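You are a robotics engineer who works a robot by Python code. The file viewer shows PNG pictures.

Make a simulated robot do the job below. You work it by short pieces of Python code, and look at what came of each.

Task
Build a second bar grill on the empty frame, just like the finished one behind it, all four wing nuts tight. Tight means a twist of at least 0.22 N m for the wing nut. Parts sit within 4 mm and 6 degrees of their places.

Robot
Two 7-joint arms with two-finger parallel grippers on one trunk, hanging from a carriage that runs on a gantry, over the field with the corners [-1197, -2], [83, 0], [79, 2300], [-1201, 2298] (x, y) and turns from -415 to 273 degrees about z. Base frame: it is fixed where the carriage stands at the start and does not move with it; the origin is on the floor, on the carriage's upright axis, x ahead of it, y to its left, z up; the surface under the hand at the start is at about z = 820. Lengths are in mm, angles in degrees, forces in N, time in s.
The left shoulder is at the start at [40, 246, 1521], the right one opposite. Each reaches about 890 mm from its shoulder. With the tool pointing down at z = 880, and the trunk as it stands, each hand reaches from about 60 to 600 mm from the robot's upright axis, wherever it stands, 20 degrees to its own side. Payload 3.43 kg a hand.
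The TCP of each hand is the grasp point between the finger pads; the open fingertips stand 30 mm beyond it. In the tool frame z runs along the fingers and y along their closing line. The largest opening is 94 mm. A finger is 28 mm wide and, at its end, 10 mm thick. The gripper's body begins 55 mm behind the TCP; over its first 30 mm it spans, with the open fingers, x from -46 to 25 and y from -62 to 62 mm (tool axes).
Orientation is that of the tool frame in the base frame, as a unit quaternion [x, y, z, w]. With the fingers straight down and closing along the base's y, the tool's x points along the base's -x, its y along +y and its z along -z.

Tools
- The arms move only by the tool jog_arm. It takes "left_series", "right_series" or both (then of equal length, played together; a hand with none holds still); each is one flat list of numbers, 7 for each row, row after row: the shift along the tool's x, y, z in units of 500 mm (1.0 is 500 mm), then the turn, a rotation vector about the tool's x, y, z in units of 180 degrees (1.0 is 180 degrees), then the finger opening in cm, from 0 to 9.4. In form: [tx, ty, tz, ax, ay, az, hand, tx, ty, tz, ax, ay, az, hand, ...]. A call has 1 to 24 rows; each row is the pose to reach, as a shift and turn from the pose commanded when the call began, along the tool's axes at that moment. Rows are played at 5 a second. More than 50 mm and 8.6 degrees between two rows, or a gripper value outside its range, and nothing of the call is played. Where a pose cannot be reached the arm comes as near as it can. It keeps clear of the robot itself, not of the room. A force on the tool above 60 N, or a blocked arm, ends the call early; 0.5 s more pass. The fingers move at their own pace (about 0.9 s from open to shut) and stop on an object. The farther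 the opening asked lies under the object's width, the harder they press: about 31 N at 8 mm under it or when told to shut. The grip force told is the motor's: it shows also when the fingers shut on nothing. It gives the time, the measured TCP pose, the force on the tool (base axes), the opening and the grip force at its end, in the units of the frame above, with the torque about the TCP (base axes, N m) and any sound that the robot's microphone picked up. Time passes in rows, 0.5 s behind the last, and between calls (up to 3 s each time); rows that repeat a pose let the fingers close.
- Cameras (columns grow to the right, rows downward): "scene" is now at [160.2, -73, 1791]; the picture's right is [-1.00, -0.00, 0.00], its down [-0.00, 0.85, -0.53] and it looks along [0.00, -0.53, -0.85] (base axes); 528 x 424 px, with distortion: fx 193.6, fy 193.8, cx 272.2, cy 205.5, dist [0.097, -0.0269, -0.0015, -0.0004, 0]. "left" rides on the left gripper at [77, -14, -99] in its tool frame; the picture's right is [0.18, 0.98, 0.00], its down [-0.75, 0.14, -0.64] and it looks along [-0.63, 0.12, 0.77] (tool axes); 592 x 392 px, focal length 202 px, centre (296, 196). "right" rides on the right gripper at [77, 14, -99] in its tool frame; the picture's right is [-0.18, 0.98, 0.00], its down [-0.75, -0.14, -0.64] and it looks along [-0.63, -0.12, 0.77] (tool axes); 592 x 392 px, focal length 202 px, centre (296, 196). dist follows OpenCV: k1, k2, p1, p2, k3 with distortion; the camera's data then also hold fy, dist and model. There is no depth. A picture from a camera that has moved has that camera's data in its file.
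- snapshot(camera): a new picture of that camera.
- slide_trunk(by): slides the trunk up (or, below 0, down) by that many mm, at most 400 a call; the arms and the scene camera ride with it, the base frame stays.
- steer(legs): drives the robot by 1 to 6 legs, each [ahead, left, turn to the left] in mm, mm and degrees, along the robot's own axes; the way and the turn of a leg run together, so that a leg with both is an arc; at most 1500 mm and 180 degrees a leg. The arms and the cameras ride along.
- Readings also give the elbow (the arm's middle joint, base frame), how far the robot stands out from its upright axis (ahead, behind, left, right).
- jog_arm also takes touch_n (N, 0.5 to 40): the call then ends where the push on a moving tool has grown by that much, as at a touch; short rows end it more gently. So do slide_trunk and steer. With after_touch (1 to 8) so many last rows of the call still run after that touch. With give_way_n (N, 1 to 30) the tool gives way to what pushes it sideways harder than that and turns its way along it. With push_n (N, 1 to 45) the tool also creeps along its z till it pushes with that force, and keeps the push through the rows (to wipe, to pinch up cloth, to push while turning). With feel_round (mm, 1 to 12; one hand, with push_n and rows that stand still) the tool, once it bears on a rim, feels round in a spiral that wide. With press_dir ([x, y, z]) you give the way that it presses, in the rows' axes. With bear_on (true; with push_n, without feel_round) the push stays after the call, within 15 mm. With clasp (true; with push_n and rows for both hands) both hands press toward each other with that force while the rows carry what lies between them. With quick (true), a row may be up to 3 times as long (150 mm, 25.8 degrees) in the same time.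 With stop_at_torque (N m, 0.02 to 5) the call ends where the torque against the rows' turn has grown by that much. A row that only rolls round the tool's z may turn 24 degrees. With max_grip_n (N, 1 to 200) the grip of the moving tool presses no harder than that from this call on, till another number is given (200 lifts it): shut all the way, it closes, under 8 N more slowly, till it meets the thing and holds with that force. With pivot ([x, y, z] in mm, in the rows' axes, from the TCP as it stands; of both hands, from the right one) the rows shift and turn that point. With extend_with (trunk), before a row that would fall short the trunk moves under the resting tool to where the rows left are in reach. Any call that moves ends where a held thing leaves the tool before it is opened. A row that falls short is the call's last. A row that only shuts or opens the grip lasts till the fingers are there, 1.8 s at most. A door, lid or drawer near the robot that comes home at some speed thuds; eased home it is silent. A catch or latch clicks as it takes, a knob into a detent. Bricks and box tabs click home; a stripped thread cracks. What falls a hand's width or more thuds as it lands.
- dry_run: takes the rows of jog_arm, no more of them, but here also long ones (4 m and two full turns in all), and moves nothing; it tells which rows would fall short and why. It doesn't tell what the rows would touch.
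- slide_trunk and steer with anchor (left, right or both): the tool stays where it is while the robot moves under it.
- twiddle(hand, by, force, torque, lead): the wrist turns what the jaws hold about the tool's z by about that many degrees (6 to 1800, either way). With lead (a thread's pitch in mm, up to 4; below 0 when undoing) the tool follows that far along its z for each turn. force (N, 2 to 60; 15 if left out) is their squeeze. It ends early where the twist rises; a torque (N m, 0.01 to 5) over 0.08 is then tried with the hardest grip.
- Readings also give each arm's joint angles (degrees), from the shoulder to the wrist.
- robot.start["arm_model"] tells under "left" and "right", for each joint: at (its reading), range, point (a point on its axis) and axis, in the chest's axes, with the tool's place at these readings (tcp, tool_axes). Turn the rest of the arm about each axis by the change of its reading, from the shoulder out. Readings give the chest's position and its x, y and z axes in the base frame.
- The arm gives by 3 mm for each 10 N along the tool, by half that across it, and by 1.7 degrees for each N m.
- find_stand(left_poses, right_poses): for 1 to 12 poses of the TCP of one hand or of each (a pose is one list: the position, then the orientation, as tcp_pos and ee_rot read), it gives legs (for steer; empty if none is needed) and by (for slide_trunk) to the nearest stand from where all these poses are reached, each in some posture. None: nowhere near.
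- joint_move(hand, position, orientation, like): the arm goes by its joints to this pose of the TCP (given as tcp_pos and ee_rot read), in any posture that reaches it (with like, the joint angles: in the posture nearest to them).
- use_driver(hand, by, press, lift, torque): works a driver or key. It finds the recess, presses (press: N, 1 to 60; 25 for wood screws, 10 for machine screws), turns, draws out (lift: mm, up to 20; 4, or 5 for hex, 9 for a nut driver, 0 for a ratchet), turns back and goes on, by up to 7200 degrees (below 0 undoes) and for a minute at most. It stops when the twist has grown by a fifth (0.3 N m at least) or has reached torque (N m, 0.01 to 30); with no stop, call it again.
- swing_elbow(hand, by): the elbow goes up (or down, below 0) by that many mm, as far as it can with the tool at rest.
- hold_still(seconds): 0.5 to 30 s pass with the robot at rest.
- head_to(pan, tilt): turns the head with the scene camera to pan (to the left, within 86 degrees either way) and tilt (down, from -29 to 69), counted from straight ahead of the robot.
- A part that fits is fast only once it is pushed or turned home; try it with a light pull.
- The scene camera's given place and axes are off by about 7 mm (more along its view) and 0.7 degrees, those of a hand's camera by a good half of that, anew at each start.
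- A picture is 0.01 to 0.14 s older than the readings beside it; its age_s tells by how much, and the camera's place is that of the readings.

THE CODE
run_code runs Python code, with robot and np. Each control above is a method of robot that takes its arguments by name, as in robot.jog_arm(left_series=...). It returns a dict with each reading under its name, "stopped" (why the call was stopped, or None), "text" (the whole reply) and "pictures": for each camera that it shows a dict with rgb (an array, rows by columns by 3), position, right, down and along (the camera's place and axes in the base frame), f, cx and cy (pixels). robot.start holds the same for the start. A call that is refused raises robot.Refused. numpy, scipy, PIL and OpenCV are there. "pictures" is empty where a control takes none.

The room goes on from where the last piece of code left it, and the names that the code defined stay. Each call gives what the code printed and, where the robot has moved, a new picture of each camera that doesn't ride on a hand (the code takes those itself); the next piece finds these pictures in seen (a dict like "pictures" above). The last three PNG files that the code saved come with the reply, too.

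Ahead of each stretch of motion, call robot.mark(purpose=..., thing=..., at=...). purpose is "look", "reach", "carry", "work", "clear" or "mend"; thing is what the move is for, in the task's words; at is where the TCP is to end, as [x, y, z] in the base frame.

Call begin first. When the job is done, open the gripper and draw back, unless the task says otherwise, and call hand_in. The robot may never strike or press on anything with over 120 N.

Request:
begin()

```text
The code runs in /workdir/runs/start0.
time_s: 0.0
left_tcp_pos: [462.7, -35.3, 1152.9]
left_ee_rot: [-0.001, 1.0, -0.001, 0.0]
left_ft_force: [0.6, 0.3, 0.2]
left_wrist_torque: [0.04, -0.03, 0.0]
left_gripper_width: 93.9
left_gripper_force: 0.0
left_joint angles: [22.1, -10.2, -36.5, 90.2, 12.7, -114.4, 25.8]
left_elbow: [187.5, 165.7, 1225.8]
right_tcp_pos: [307.4, -437.5, 1084.3]
right_ee_rot: [0.0, 1.0, 0.0, 0.0]
right_ft_force: [-0.1, 0.2, 0.2]
right_wrist_torque: [0.01, -0.02, 0.0]
right_gripper_width: 93.9
right_gripper_force: 0.0
right_joint angles: [-2.5, 74.7, -18.9, 113.8, -76.4, -22.6, 113.3]
right_elbow: [63.9, -570.0, 1420.0]
trunk travel left (down, up): [-674.0, 107.0]
robot x, y, heading: [1.1, 2.5, -0.1]
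stands out: [514.0, 94.0, 313.0, 648.0]
chest position: [0.2, -0.6, 1521.4]
chest axes: [[1.0, 0.0, 0.0], [0.0, 1.0, 0.0], [0.0, 0.0, 1.0]]
head pan, tilt: [-89.9, 58.1]
at 0 s; pictures: scene
```

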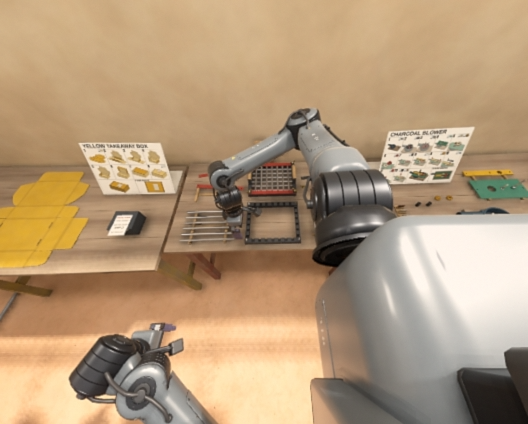

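```python
import numpy as np, cv2
from PIL import Image
print(robot.start.keys())
print(robot.start['text'] if 'text' in robot.start else '')
print(robot.start['arm_model'])
def save(p,name,s=2,crop=None):
    im=p['rgb']
    if crop: im=im[crop[1]:crop[3],crop[0]:crop[2]]
    im=cv2.resize(im,None,fx=s,fy=s,interpolation=cv2.INTER_CUBIC)
    Image.fromarray(im).save(name)
P={}
for c in ['scene','left','right']:
    r=robot.snapshot(camera=c)
    P[c]=r['pictures'][c]
    print(c,{k:v for k,v in P[c].items() if k!='rgb'})
save(P['scene'],'s.png',6,(160,140,340,270))
save(P['left'],'l.png',2)
save(P['right'],'r.png',2)
```

```text
dict_keys(['stopped', 'text', 'time_s', 'left_tcp_pos', 'left_ee_rot', 'left_ft_force', 'left_wrist_torque', 'left_gripper_width', 'left_gripper_force', 'left_joint angles', 'left_elbow', 'right_tcp_pos', 'right_ee_rot', 'right_ft_force', 'right_wrist_torque', 'right_gripper_width', 'right_gripper_force', 'right_joint angles', 'right_elbow', 'trunk travel left (down, up)', 'robot x, y, heading', 'stands out', 'chest position', 'chest axes', 'head pan, tilt', 'pictures', 'arm_model'])
time_s: 0.0
left_tcp_pos: [462.7, -35.3, 1152.9]
left_ee_rot: [-0.001, 1.0, -0.001, 0.0]
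left_ft_force: [0.6, 0.3, 0.2]
left_wrist_torque: [0.04, -0.03, 0.0]
left_gripper_width: 93.9
left_gripper_force: 0.0
left_joint angles: [22.1, -10.2, -36.5, 90.2, 12.7, -114.4, 25.8]
left_elbow: [187.5, 165.7, 1225.8]
right_tcp_pos: [307.4, -437.5, 1084.3]
right_ee_rot: [0.0, 1.0, 0.0, 0.0]
right_ft_force: [-0.1, 0.2, 0.2]
right_wrist_torque: [0.01, -0.02, 0.0]
right_gripper_width: 93.9
right_gripper_force: 0.0
right_joint angles: [-2.5, 74.7, -18.9, 113.8, -76.4, -22.6, 113.3]
right_elbow: [63.9, -570.0, 1420.0]
trunk travel left (down, up): [-674.0, 107.0]
robot x, y, heading: [1.1, 2.5, -0.1]
stands out: [514.0, 94.0, 313.0, 648.0]
chest position: [0.2, -0.6, 1521.4]
chest axes: [[1.0, 0.0, 0.0], [0.0, 1.0, 0.0], [0.0, 0.0, 1.0]]
head pan, tilt: [-89.9, 58.1]
{'left': {'at': [22.06, -10.24, -36.53, 90.24, 12.71, -114.44, 25.83], 'range': [[-66.0, 170.0], [-23.0, 147.0], [-147.0, 147.0], [2.0, 144.0], [-84.0, 84.0], [-115.0, 115.0], [-172.0, 172.0]], 'point': [[40.0, 173.2, 0.0], [40.0, 246.2, 0.0], [77.6, 228.1, -92.7], [187.2, 167.6, -296.5], [398.0, -3.6, -210.7], [462.0, -34.6, -178.4], [462.0, -34.6, -233.4]], 'axis': [[0.0, -1.0, 0.0], [0.9268, 0.0, 0.3755], [-0.3695, 0.1778, 0.912], [-0.6054, -0.7907, -0.0911], [-0.3725, 0.1803, 0.9104], [-0.4357, -0.9001, 0.0], [-0.0001, 0.0, 1.0]], 'slides': [False, False, False, False, False, False, False], 'tcp': [462.0, -34.6, -368.4], 'tool_axes': [[-1.0, 0.0, -0.0001], [0.0, 1.0, 0.0], [0.0001, 0.0, -1.0]]}, 'right': {'at': [-2.49, 74.73, -18.92, 113.79, -76.44, -22.61, 113.29], 'range': [[-66.0, 170.0], [-23.0, 147.0], [-147.0, 147.0], [2.0, 144.0], [-84.0, 84.0], [-115.0, 115.0], [-172.0, 172.0]], 'point': [[40.0, -173.2, 0.0], [40.0, -246.2, 0.0], [38.8, -344.2, -26.7], [65.3, -570.4, -100.2], [319.2, -464.6, -173.7],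 [307.3, -437.1, -245.9], [307.3, -437.2, -300.9]], 'axis': [[0.0, -1.0, 0.0], [-0.9991, 0.0, 0.0434], [-0.0114, -0.9647, -0.2631], [0.3636, -0.2491, 0.8976], [0.3653, -0.8483, -0.3834], [0.9183, 0.3959, -0.0008], [-0.0003, -0.0014, -1.0]], 'slides': [False, False, False, False, False, False, False], 'tcp': [307.3, -437.4, -435.9], 'tool_axes': [[-1.0, -0.0006, 0.0003], [-0.0006, 1.0, -0.0014], [-0.0003, -0.0014, -1.0]]}}
scene {'position': array([ 160.2,  -73. , 1791. ]), 'right': array([-1.    , -0.0025,  0.    ]), 'down': array([-0.0021,  0.8492, -0.528 ]), 'along': array([ 0.0013, -0.528 , -0.8492]), 'f': 193.6, 'cx': 272.2, 'cy': 205.5, 'fy': 193.8, 'dist': array([ 0.097 , -0.0269, -0.0015, -0.0004,  0.    ]), 'model': 'radial', 'age_s': 0.08}
left {'position': array([ 384.8,  -49.3, 1251.9]), 'right': array([-0.1855,  0.9826,  0.002 ]), 'down': array([0.7529, 0.1408, 0.643 ]), 'along': array([ 0.6315,  0.1207, -0.7659]), 'f': 201.7, 'cx': 296.0, 'cy': 196.0, 'age_s': 0.088}
right {'position': array([ 230.1, -421.6, 1185.3]), 'right': array([ 0.1842,  0.9829, -0.001 ]), 'down': array([ 0.7538, -0.1406,  0.642 ]), 'along': array([ 0.6309, -0.119 , -0.7667]), 'f': 201.7, 'cx': 296.0, 'cy': 196.0, 'age_s': 0.097}
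at 0 s; pictures: s.png, l.png, r.png
```

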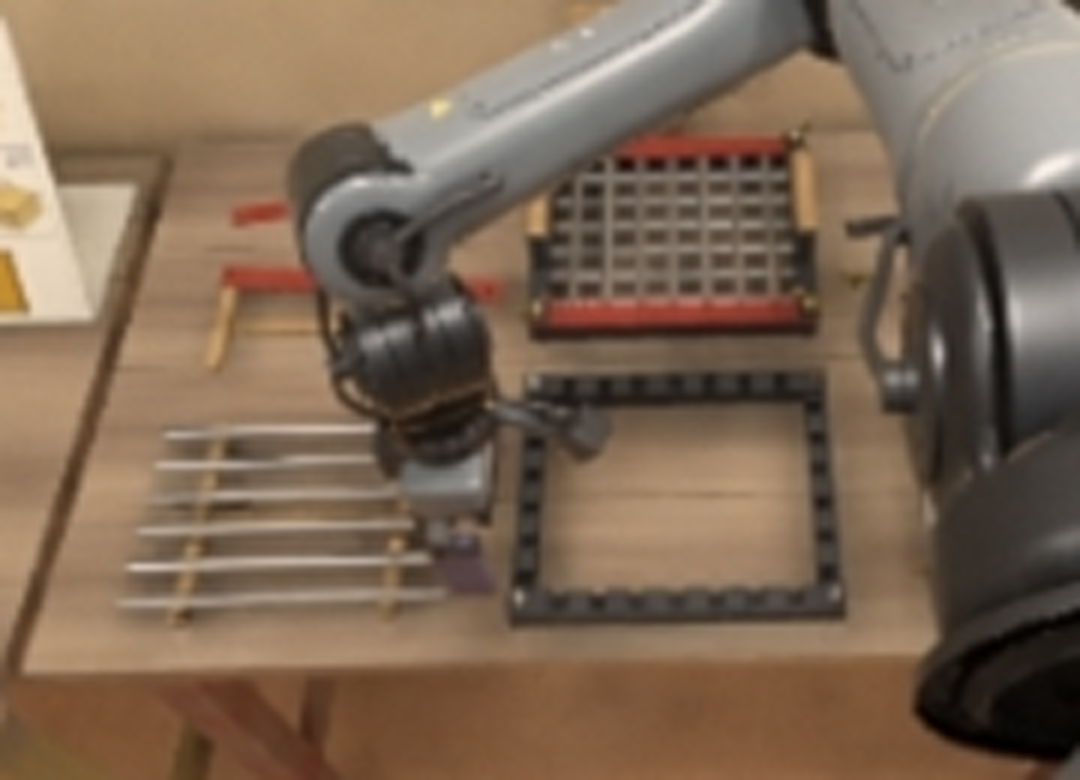

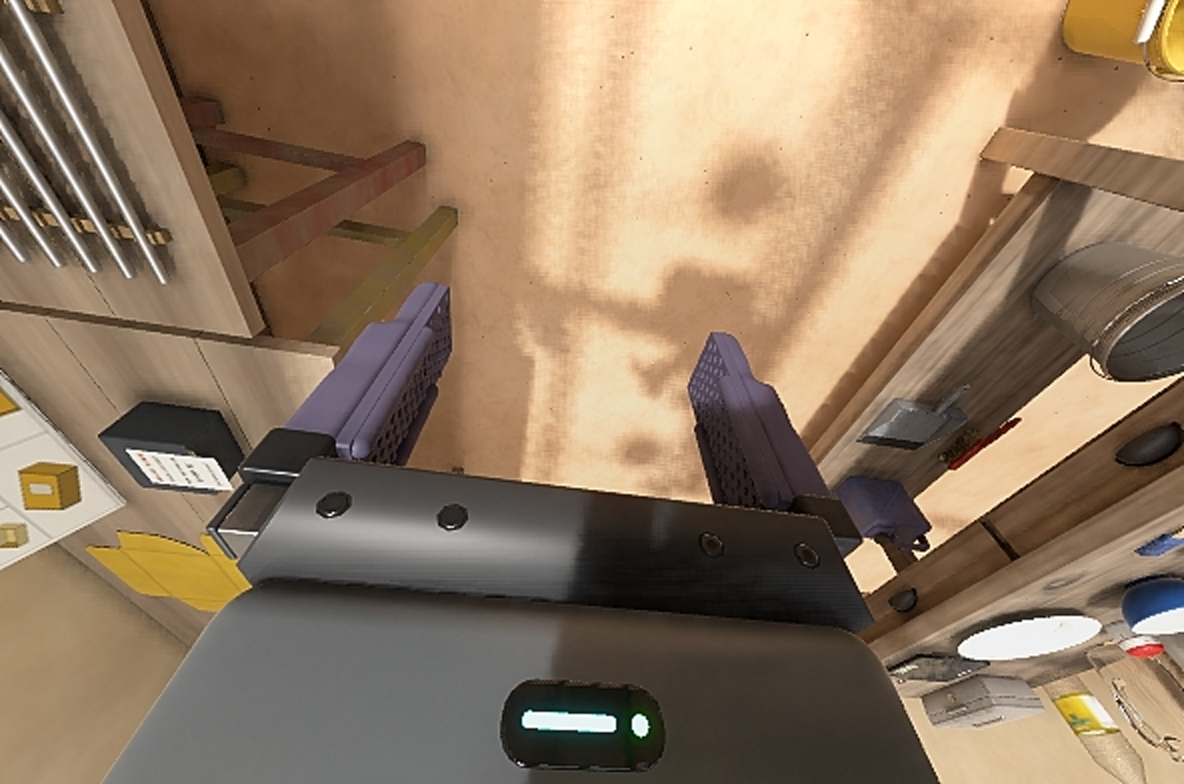

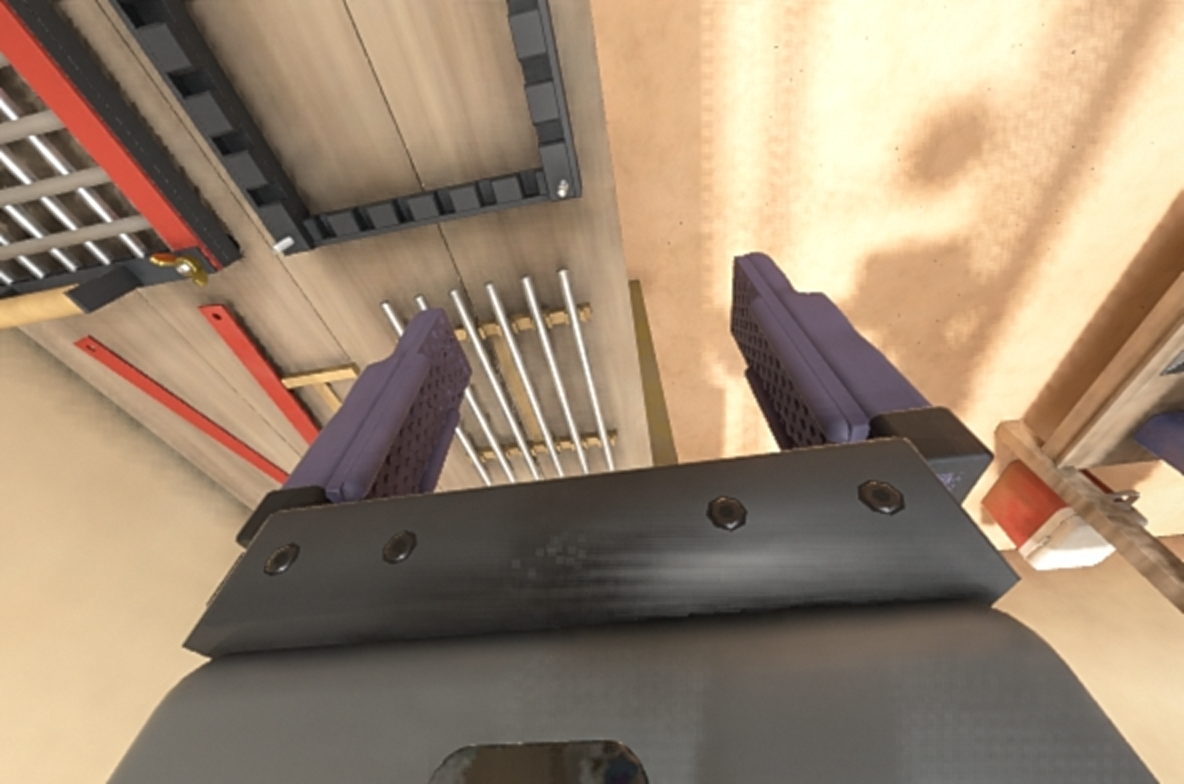

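```python
robot.mark(purpose="reach", thing="empty frame", at=[43,-460,1153])
r=robot.steer(legs=[[59,60,-90]])
print(r['text'])
r=robot.head_to(pan=0,tilt=55)
print(r['text'])
for c in ['scene','left','right']:
    r=robot.snapshot(camera=c)
    P[c]=r['pictures'][c]
    print(c,{k:v for k,v in P[c].items() if k!='rgb'})
save(P['scene'],'s.png',4,(120,100,420,300))
save(P['left'],'l.png',2)
save(P['right'],'r.png',2)
```

```text
time_s: 5.4
left_tcp_pos: [40.9, -460.6, 1152.9]
left_ee_rot: [0.708, 0.707, 0.0, 0.0]
left_ft_force: [0.1, 0.3, 0.0]
left_wrist_torque: [-0.01, 0.03, 0.02]
left_gripper_width: 93.9
left_gripper_force: 0.0
left_joint angles: [24.3, -8.2, -41.2, 89.5, 24.0, -115.1, 18.9]
left_elbow: [255.4, -196.2, 1229.6]
right_tcp_pos: [-362.4, -306.0, 1086.3]
right_ee_rot: [0.707, 0.707, -0.001, -0.001]
right_ft_force: [-0.6, 0.2, 0.4]
right_wrist_torque: [0.01, 0.0, 0.0]
right_gripper_width: 93.9
right_gripper_force: 0.1
right_joint angles: [-2.5, 74.7, -18.9, 113.8, -76.4, -22.6, 113.2]
right_elbow: [-494.0, -63.6, 1421.1]
trunk travel left (down, up): [-675.0, 106.0]
robot x, y, heading: [78.6, 0.8, -90.4]
stands out: [511.0, 94.0, 311.0, 648.0]
chest position: [75.2, 1.1, 1522.0]
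chest axes: [[-0.0023, -1.0, -0.0001], [1.0, -0.0023, 0.0], [0.0, -0.0001, 1.0]]
head pan, tilt: [-89.9, 58.1]
time_s: 7.4
left_tcp_pos: [40.7, -460.7, 1152.9]
left_ee_rot: [0.708, 0.707, 0.0, 0.0]
left_ft_force: [-1.4, 0.6, 0.2]
left_wrist_torque: [-0.01, 0.01, -0.05]
left_gripper_width: 93.9
left_gripper_force: 0.1
left_joint angles: [24.3, -8.2, -41.2, 89.5, 24.0, -115.1, 18.9]
left_elbow: [255.4, -196.2, 1229.6]
right_tcp_pos: [-362.6, -306.0, 1086.4]
right_ee_rot: [0.707, 0.707, -0.001, -0.001]
right_ft_force: [-0.4, -0.3, -0.5]
right_wrist_torque: [0.01, 0.02, -0.01]
right_gripper_width: 93.9
right_gripper_force: 0.0
right_joint angles: [-2.5, 74.7, -18.9, 113.8, -76.4, -22.6, 113.2]
right_elbow: [-494.0, -63.6, 1421.1]
trunk travel left (down, up): [-675.0, 106.0]
robot x, y, heading: [78.7, 0.8, -90.4]
stands out: [511.0, 94.0, 311.0, 648.0]
chest position: [75.2, 1.0, 1522.0]
chest axes: [[-0.0026, -1.0, 0.0], [1.0, -0.0026, 0.0], [0.0, 0.0, 1.0]]
head pan, tilt: [0.0, 55.0]
scene {'position': array([  74.8, -236.3, 1795.4]), 'right': array([-1.    ,  0.0034,  0.    ]), 'down': array([ 0.0028,  0.8195, -0.573 ]), 'along': array([-0.0019, -0.573 , -0.8196]), 'f': 193.6, 'cx': 272.2, 'cy': 205.5, 'fy': 193.8, 'dist': array([ 0.097 , -0.0269, -0.0015, -0.0004,  0.    ]), 'model': 'radial', 'age_s': 0.104}
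left {'position': array([  24.7, -383.9, 1251.1]), 'right': array([0.9836, 0.1803, 0.0019]), 'down': array([ 0.1371, -0.7548,  0.6414]), 'along': array([ 0.1171, -0.6307, -0.7672]), 'f': 201.7, 'cx': 296.0, 'cy': 196.0, 'age_s': 0.079}
right {'position': array([-348.3, -227.9, 1185.7]), 'right': array([ 0.9826, -0.1855, -0.    ]), 'down': array([-0.1422, -0.7531,  0.6423]), 'along': array([-0.1192, -0.6312, -0.7664]), 'f': 201.7, 'cx': 296.0, 'cy': 196.0, 'age_s': 0.087}
at 7 s; pictures: scene, s.png, l.png, r.png
```

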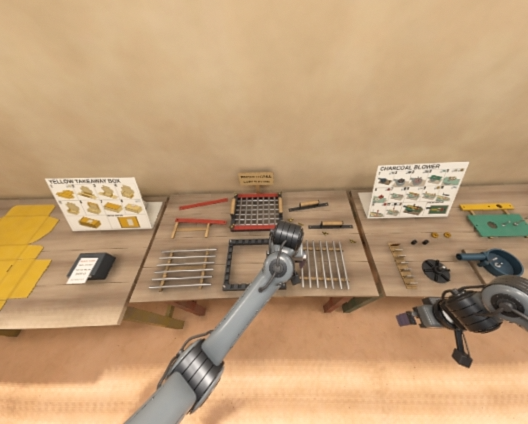

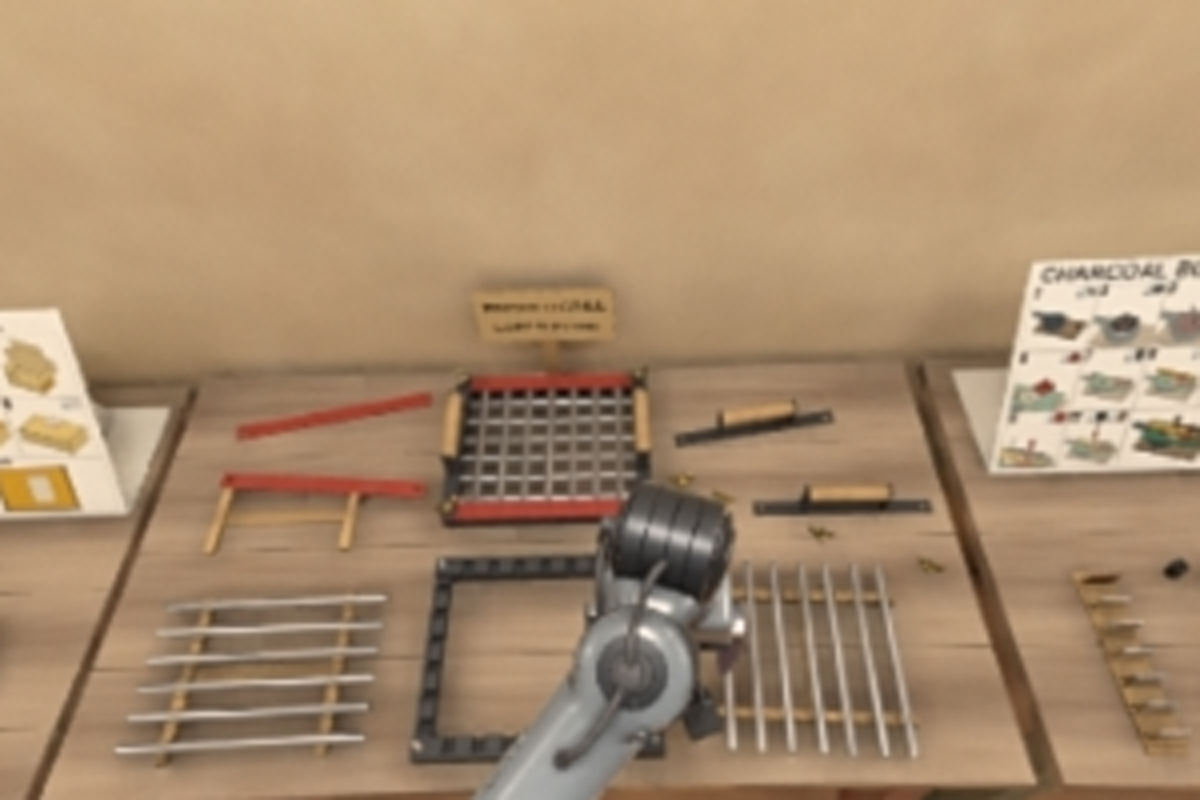

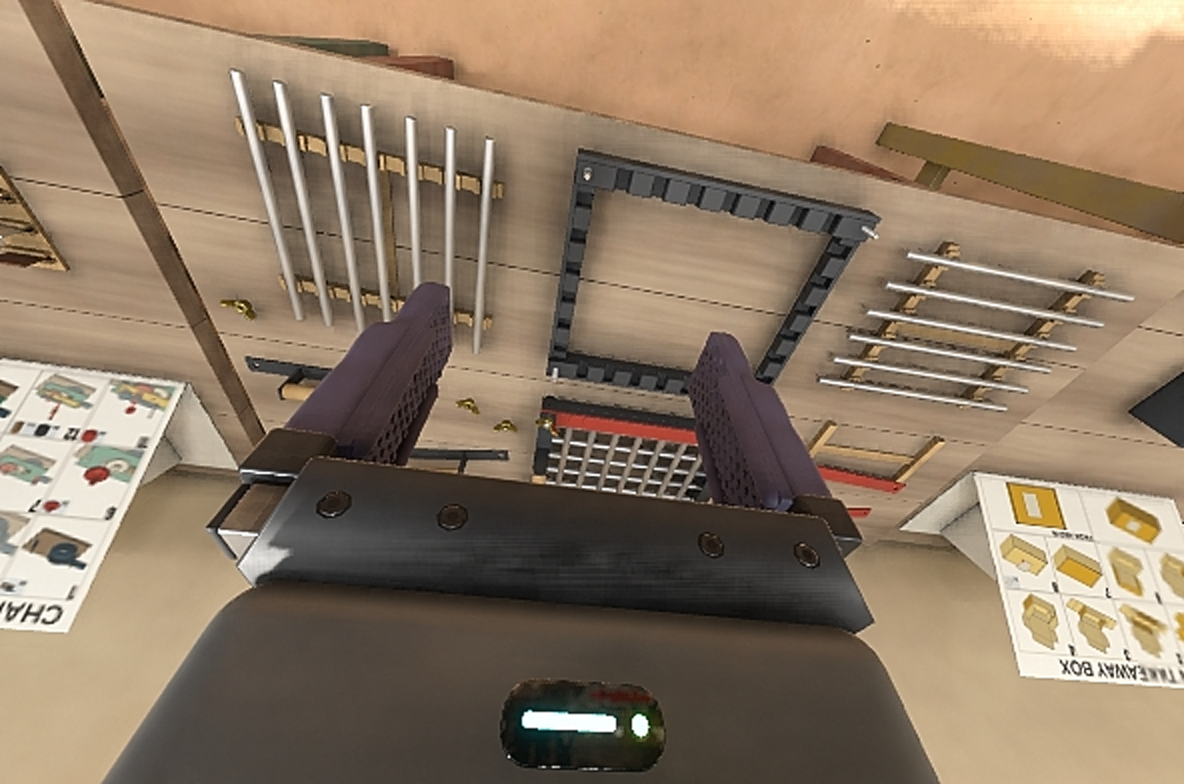

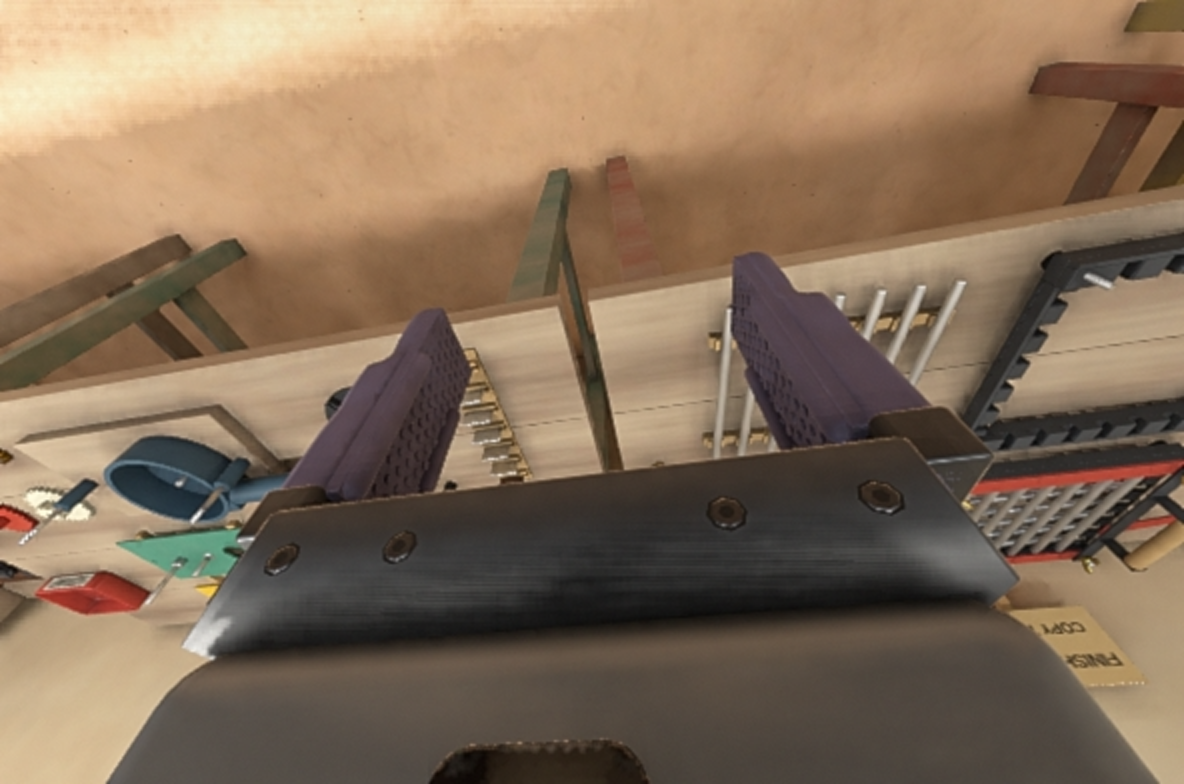

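```python
from scipy.spatial.transform import Rotation as Rot
import pickle
def proj(p,X):
    X=np.asarray(X,float); d=X-p['position']
    z=d@p['along']; x=d@p['right']/z; y=d@p['down']/z
    if 'dist' in p:
        k1,k2,p1,p2,k3=p['dist']; r2=x*x+y*y; f=1+k1*r2+k2*r2**2+k3*r2**3
        x,y=x*f+2*p1*x*y+p2*(r2+2*x*x), y*f+p1*(r2+2*y*y)+2*p2*x*y
    return np.stack([p['cx']+p['f']*x,p['cy']+p.get('fy',p['f'])*y],-1)
def ray(p,u,v):
    x=(u-p['cx'])/p['f']; y=(v-p['cy'])/p.get('fy',p['f'])
    if 'dist' in p:
        x,y=cv2.undistortPoints(np.array([[[x,y]]],float),np.eye(3),np.array(p['dist'],float))[0,0]
    d=p['along']+x*p['right']+y*p['down']; return d/np.linalg.norm(d)
def hit(p,u,v,z):
    d=ray(p,u,v); return p['position']+d*(z-p['position'][2])/d[2]
def tri(obs):
    A=np.zeros((3,3));b=np.zeros(3)
    for p,u,v in obs:
        d=ray(p,u,v);M=np.eye(3)-np.outer(d,d);A+=M;b+=M@p['position']
    X=np.linalg.solve(A,b)
    return X,[np.round(proj(p,X)-[u,v],1) for p,u,v in obs]
def ortho(p,x0,x1,y0,y1,z,s=2,name=None,grid=50):
    # picture right = -x, picture down = +y (as seen by the robot)
    xs=np.arange(x1,x0,-1/s); ys=np.arange(y0,y1,1/s)
    XX,YY=np.meshgrid(xs,ys); X=np.stack([XX,YY,np.full_like(XX,z)],-1)
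    uv=proj(p,X).astype(np.float32)
    im=cv2.remap(p['rgb'],uv[...,0],uv[...,1],cv2.INTER_CUBIC)
    im[((X-p['position'])@p['along'])<=0]=0
    im=np.ascontiguousarray(im)
    if grid:
        for x in np.arange(np.ceil(x0/grid)*grid,x1,grid):
            c=int(round((x1-x)*s)); cv2.line(im,(c,0),(c,10),(0,255,0),1); cv2.putText(im,str(int(x)),(c-14,22),0,0.4,(0,255,0),1)
            for y in np.arange(np.ceil(y0/grid)*grid,y1,grid):
                cv2.drawMarker(im,(c,int(round((y-y0)*s))),(0,255,0),cv2.MARKER_CROSS,5,1)
        for y in np.arange(np.ceil(y0/grid)*grid,y1,grid):
            c=int(round((y-y0)*s)); cv2.line(im,(0,c),(10,c),(0,255,0),1); cv2.putText(im,str(int(y)),(12,c+4),0,0.4,(0,255,0),1)
    if name: Image.fromarray(im).save(name)
    return im
def zoom(p,box,s,name=None,step=10):
    u0,v0,u1,v1=box
    us=u0+np.arange(int((u1-u0)*s))/s; vs=v0+np.arange(int((v1-v0)*s))/s
    U,V=np.meshgrid(us,vs)
    im=cv2.remap(p['rgb'],U.astype(np.float32),V.astype(np.float32),cv2.INTER_CUBIC)
    im=np.ascontiguousarray(im)
    if step:
        for u in np.arange(np.ceil(u0/step)*step,u1,step):
            c=int(round((u-u0)*s)); cv2.line(im,(c,0),(c,8),(0,255,0),1); cv2.putText(im,str(int(u)),(c-12,20),0,0.4,(0,255,0),1)
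        for v in np.arange(np.ceil(v0/step)*step,v1,step):
            c=int(round((v-v0)*s)); cv2.line(im,(0,c),(8,c),(0,255,0),1); cv2.putText(im,str(int(v)),(10,c+4),0,0.4,(0,255,0),1)
    if name: Image.fromarray(im).save(name)
    return im
H={}
H['R0']=robot.start['pictures'].get('right'); H['S0']=robot.start['pictures']['scene']
H['S1']=P['scene'];H['L1']=P['left'];H['R1']=P['right']
ortho(H['S1'],-400,700,-1050,-350,830,1.3,'a.png')
ortho(H['L1'],-400,700,-1050,-350,830,1.3,'b.png')
zoom(H['S1'],(215,165,305,240),12,'c.png')
print(H['R0'] is None)
```

```text
False
at 7 s; pictures: a.png, b.png, c.png
```

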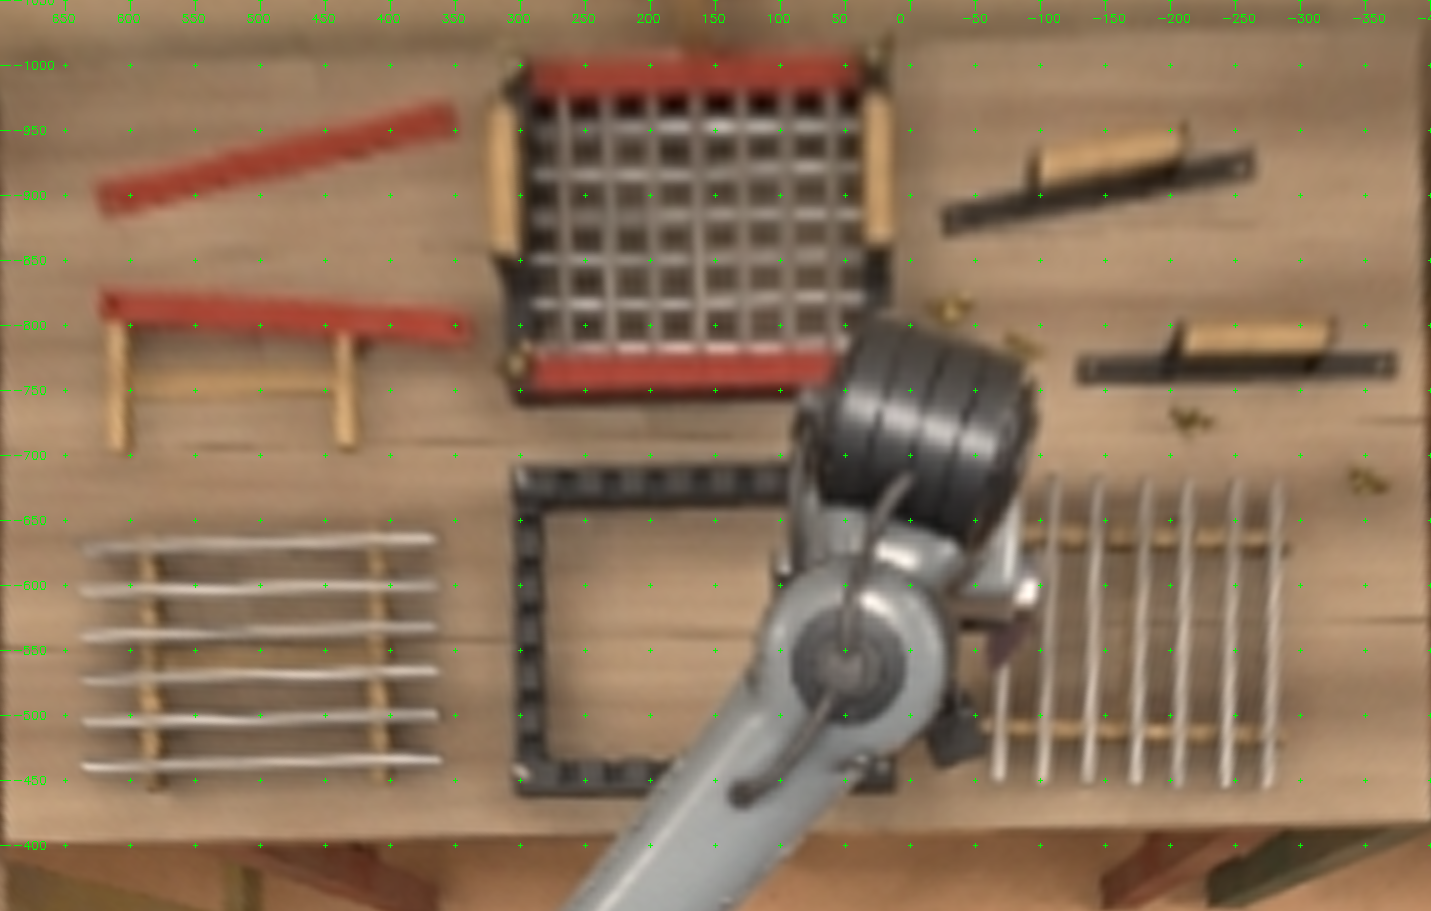

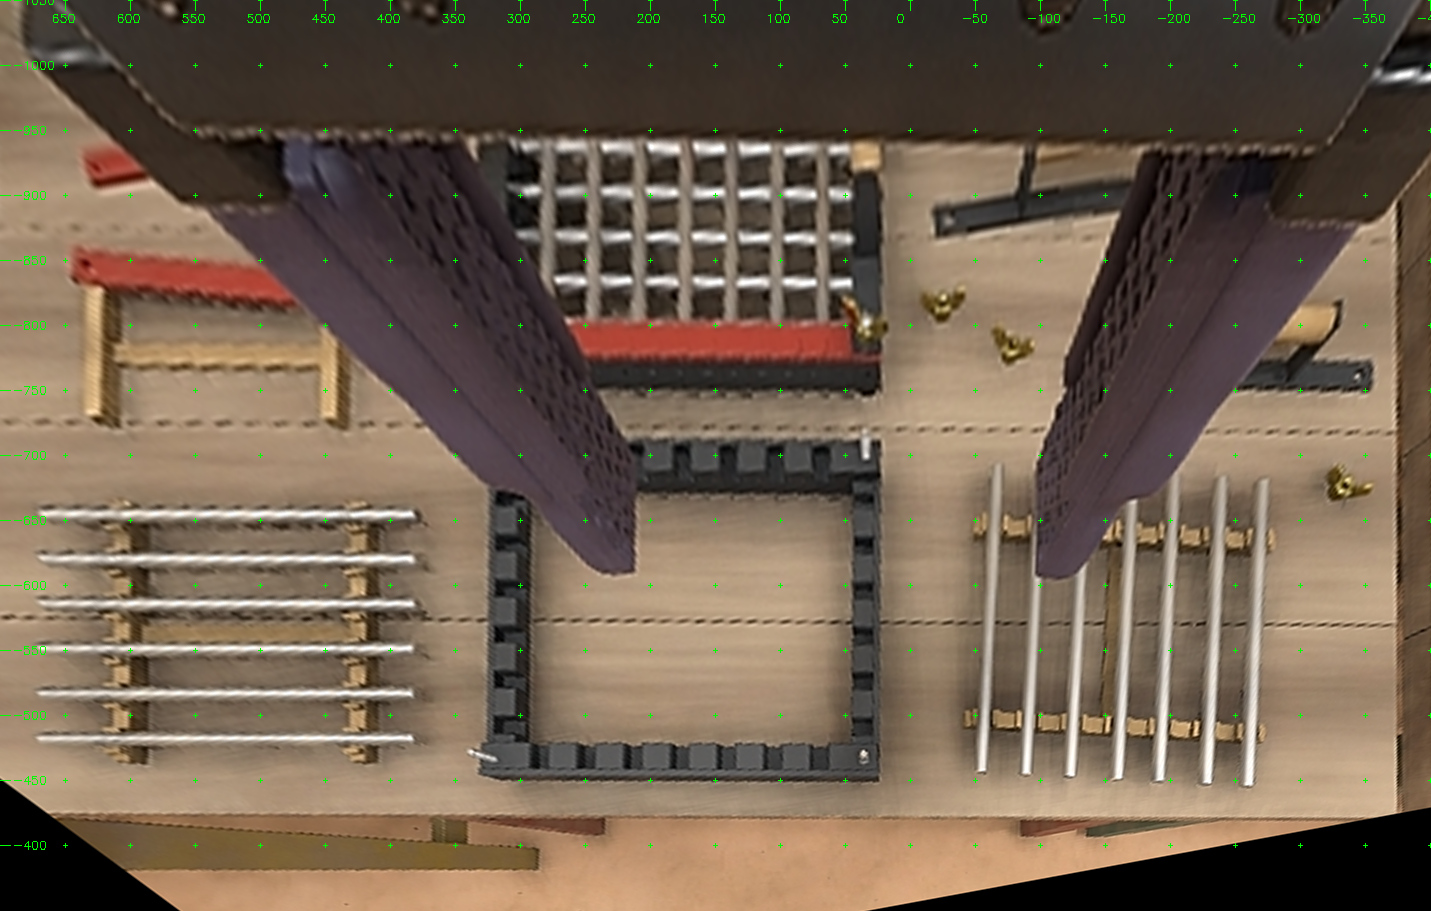

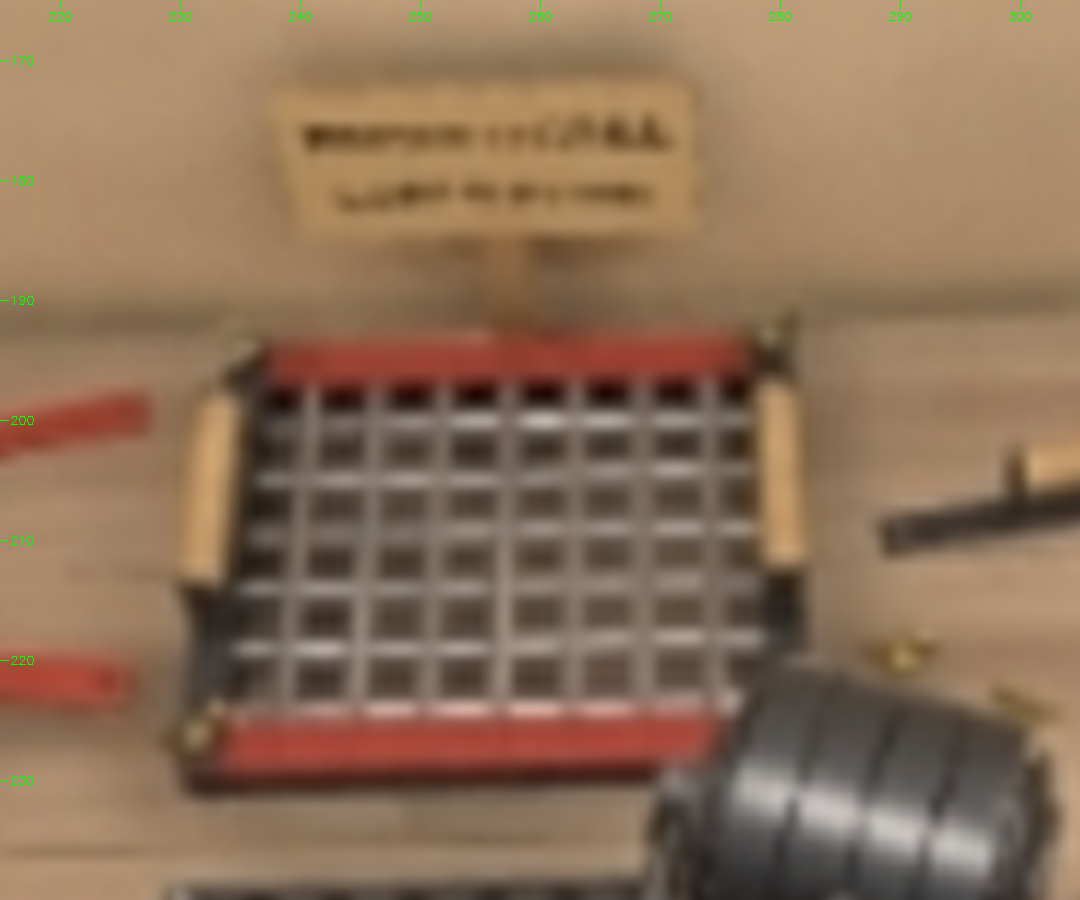

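```python
zoom(H['R0'],(0,0,200,200),5,'a.png',20)
zoom(H['L1'],(200,150,400,260),6,'b.png',20)
zoom(H['R1'],(470,110,592,350),5,'c.png',20)
print({k:v for k,v in H['R0'].items() if k!='rgb'})
```

```text
{'position': array([ 230.1, -421.6, 1185.3]), 'right': array([ 0.1842,  0.9829, -0.001 ]), 'down': array([ 0.7538, -0.1406,  0.642 ]), 'along': array([ 0.6309, -0.119 , -0.7667]), 'f': 201.7, 'cx': 296.0, 'cy': 196.0, 'age_s': 0.097}
at 7 s; pictures: a.png, b.png, c.png
```

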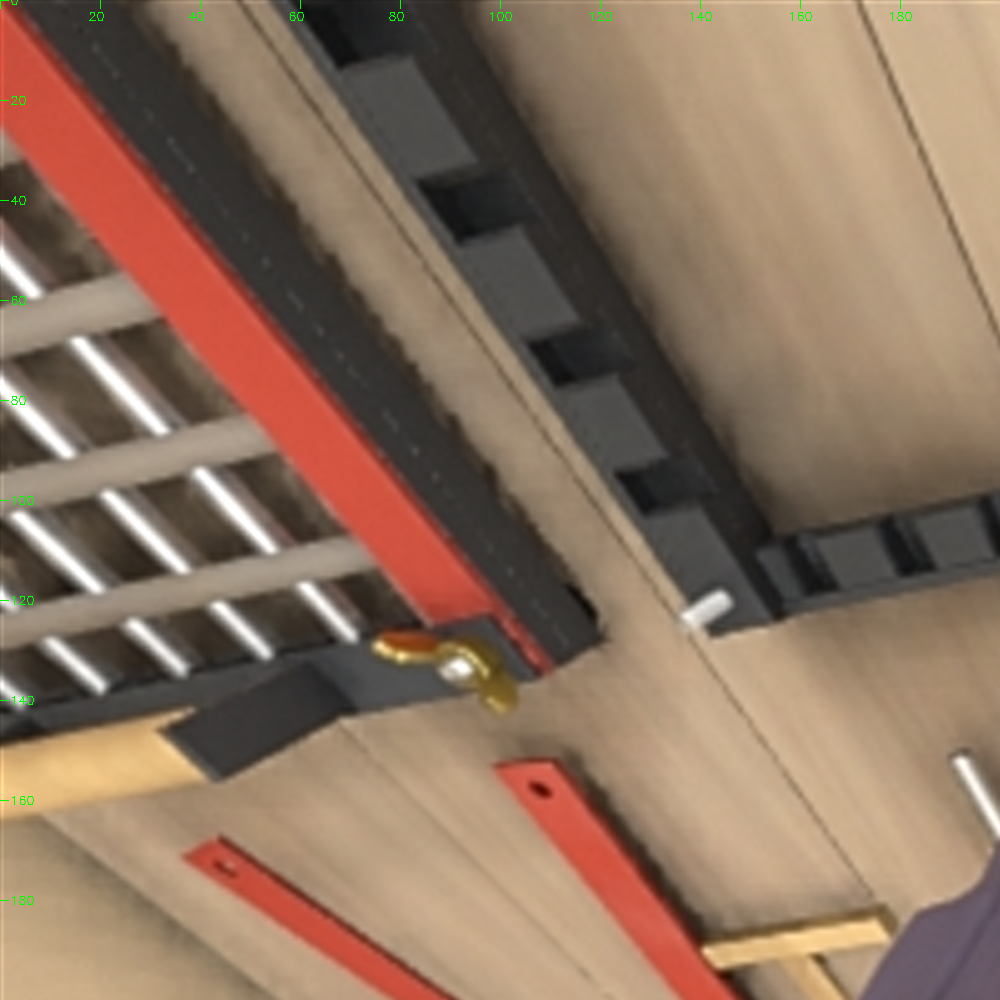

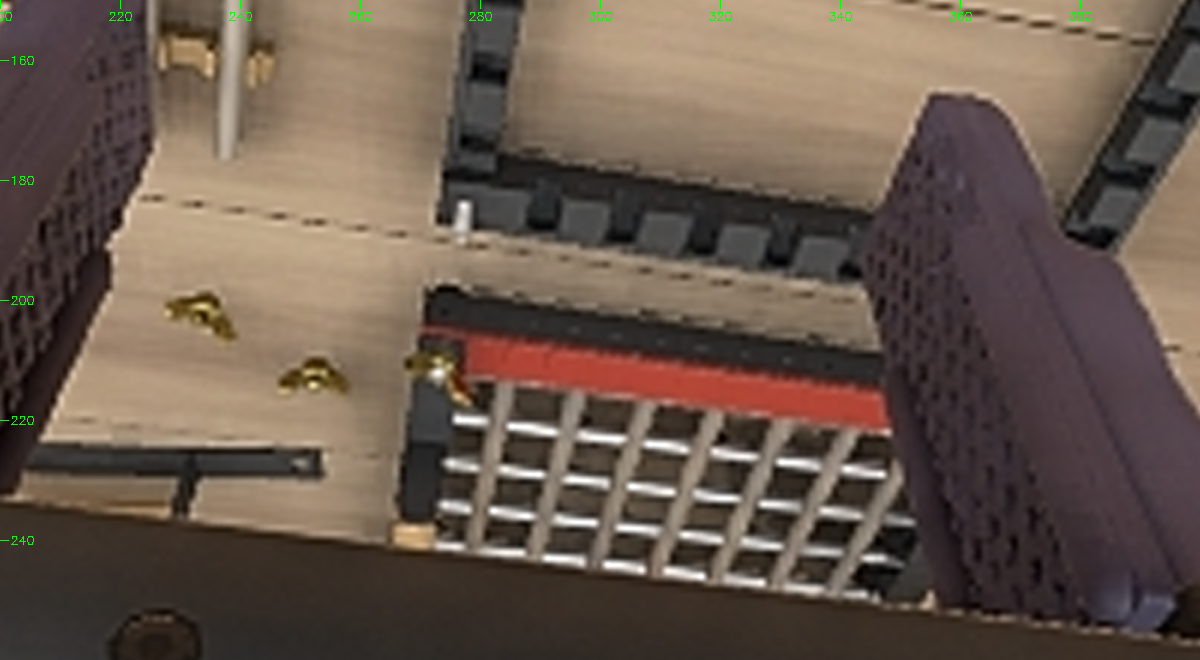

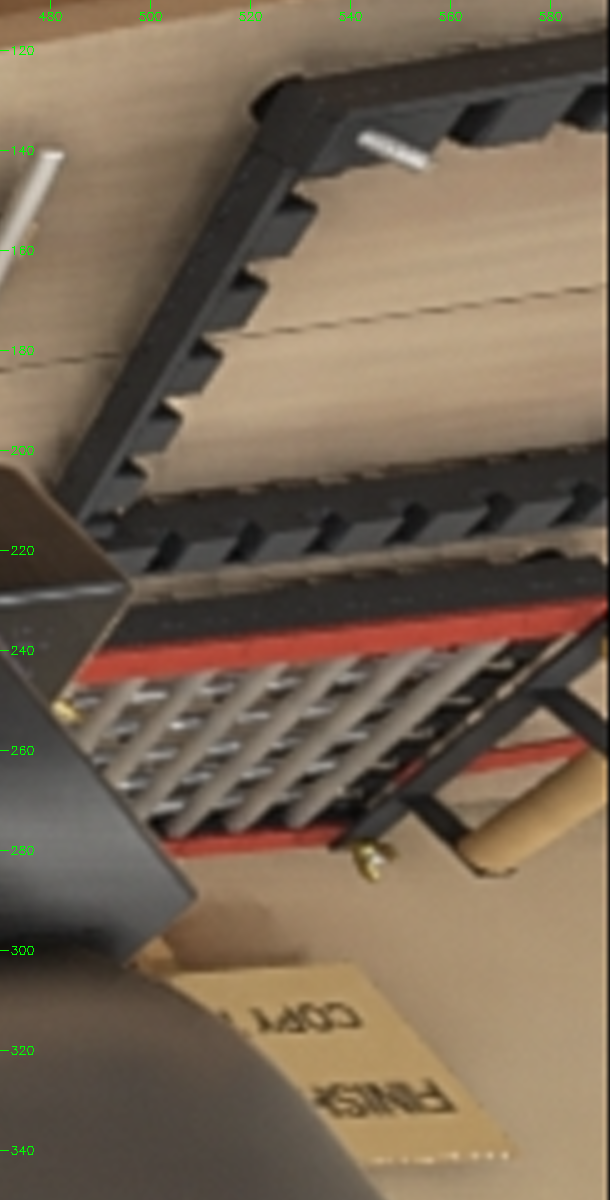

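```python
from scipy.optimize import least_squares
from scipy.spatial.transform import Slerp
np.set_printoptions(precision=2,suppress=True,linewidth=160)
AM=robot.start['arm_model']
def fk(hand,q):
    m=AM[hand]; R=np.eye(3); t=np.zeros(3); pts=[]
    for i in range(7):
        a=np.array(m['axis'][i]);a=a/np.linalg.norm(a);p=np.array(m['point'][i])
        pts.append(R@p+t)
        Ri=Rot.from_rotvec(a*np.radians(q[i]-m['at'][i])).as_matrix()
        t=t+R@(p-Ri@p); R=R@Ri
    return R@np.array(m['tcp'])+t, R@np.array(m['tool_axes']).T, pts
ST={}
def upd(r):
    for k,v in r.items():
        if k not in('pictures','text'): ST[k]=v
    return r
upd(r)
def pose(h): return np.array(ST[h+'_tcp_pos'],float),Rot.from_quat(ST[h+'_ee_rot'])
def snap(c,key=None):
    r=robot.snapshot(camera=c); upd(r); p=r['pictures'][c]; p['cam']=c
    if c!='scene': p['tcp']=np.array(ST[c+'_tcp_pos']);p['quat']=np.array(ST[c+'_ee_rot']);p['w']=ST[c+'_gripper_width']
    if key: H[key]=p
    return p
r=robot.snapshot(camera='left'); print(r['text']); print(r.keys())
for h in ['left','right']:
    p,R,_=fk(h,ST[h+'_joint angles']); C=np.array(ST['chest axes']).T
    print(C@p+ST['chest position'],ST[h+'_tcp_pos'])
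print(tri([(H['L1'],293.5,87),(H['R1'],555,142.5)]))
print(tri([(H['L1'],438,118),(H['R0'],281,95.5)]))
print(tri([(H['L1'],454.5,127.5),(H['R0'],281.5,136)]))
print(tri([(H['L1'],244.5,70),(H['R1'],480.5,141)]))
zoom(H['L1'],(400,90,580,220),6,'a.png',10)
zoom(H['R0'],(180,70,330,250),6,'b.png',10)
zoom(H['L1'],(100,20,320,200),5,'c.png',10)
```

```text
taken
dict_keys(['stopped', 'text', 'taken', 'pictures'])
Traceback (most recent call last):
  File "code5", line 28, in <module>
    p,R,_=fk(h,ST[h+'_joint angles']); C=np.array(ST['chest axes']).T
               ~~^^^^^^^^^^^^^^^^^^^
KeyError: 'left_joint angles'
at 7 s; pictures: none, as the robot has not moved
```

```python
ST.update({'left_tcp_pos':[40.7,-460.7,1152.9],'left_ee_rot':[0.708,0.707,0,0],'left_gripper_width':93.9,'left_joint angles':[24.3,-8.2,-41.2,89.5,24.0,-115.1,18.9],
'right_tcp_pos':[-362.6,-306.0,1086.4],'right_ee_rot':[0.707,0.707,-0.001,-0.001],'right_gripper_width':93.9,'right_joint angles':[-2.5,74.7,-18.9,113.8,-76.4,-22.6,113.2],
'chest position':[75.2,1.0,1522.0],'chest axes':[[-0.0026,-1,0],[1,-0.0026,0],[0,0,1]],'robot x, y, heading':[78.7,0.8,-90.4]})
def snap(c,key=None):
    r=robot.snapshot(camera=c); p=r['pictures'][c]; p['cam']=c
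    if c!='scene': p['tcp']=np.array(ST[c+'_tcp_pos']);p['quat']=np.array(ST[c+'_ee_rot']);p['w']=ST[c+'_gripper_width']
    if key: H[key]=p
    return p
for k,c in [('R0','right'),('R1','right'),('L1','left'),('S0','scene'),('S1','scene')]: H[k]['cam']=c
for h in ['left','right']:
    p,R,_=fk(h,ST[h+'_joint angles']); C=np.array(ST['chest axes']).T
    print(C@p+ST['chest position'],ST[h+'_tcp_pos'])
print(tri([(H['L1'],293.5,87),(H['R1'],555,142.5)]))
print(tri([(H['L1'],438,118),(H['R0'],281,95.5)]))
print(tri([(H['L1'],454.5,127.5),(H['R0'],281.5,136)]))
print(tri([(H['L1'],244.5,70),(H['R1'],480.5,141)]))
zoom(H['L1'],(400,90,580,220),6,'a.png',10)
zoom(H['R0'],(180,70,330,250),6,'b.png',10)
zoom(H['L1'],(100,20,320,200),5,'c.png',10)
```

```text
[  39.44 -460.79 1153.18] [40.7, -460.7, 1152.9]
[-362.64 -305.36 1086.06] [-362.6, -306.0, 1086.4]
(array([  37.25, -453.41,  878.93]), [array([ 2. , -3.5]), array([-3. ,  3.6])])
(array([ 295.76, -457.34,  888.25]), [array([ 1. , -1.3]), array([-1.8,  0. ])])
(array([ 366.09, -475.41,  853.37]), [array([ 1. , -1.2]), array([-1.5,  0.1])])
(array([ -50.09, -451.  ,  841.5 ]), [array([ 1.4, -2.9]), array([-1.7,  2.8])])
at 7 s; pictures: a.png, b.png, c.png
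```

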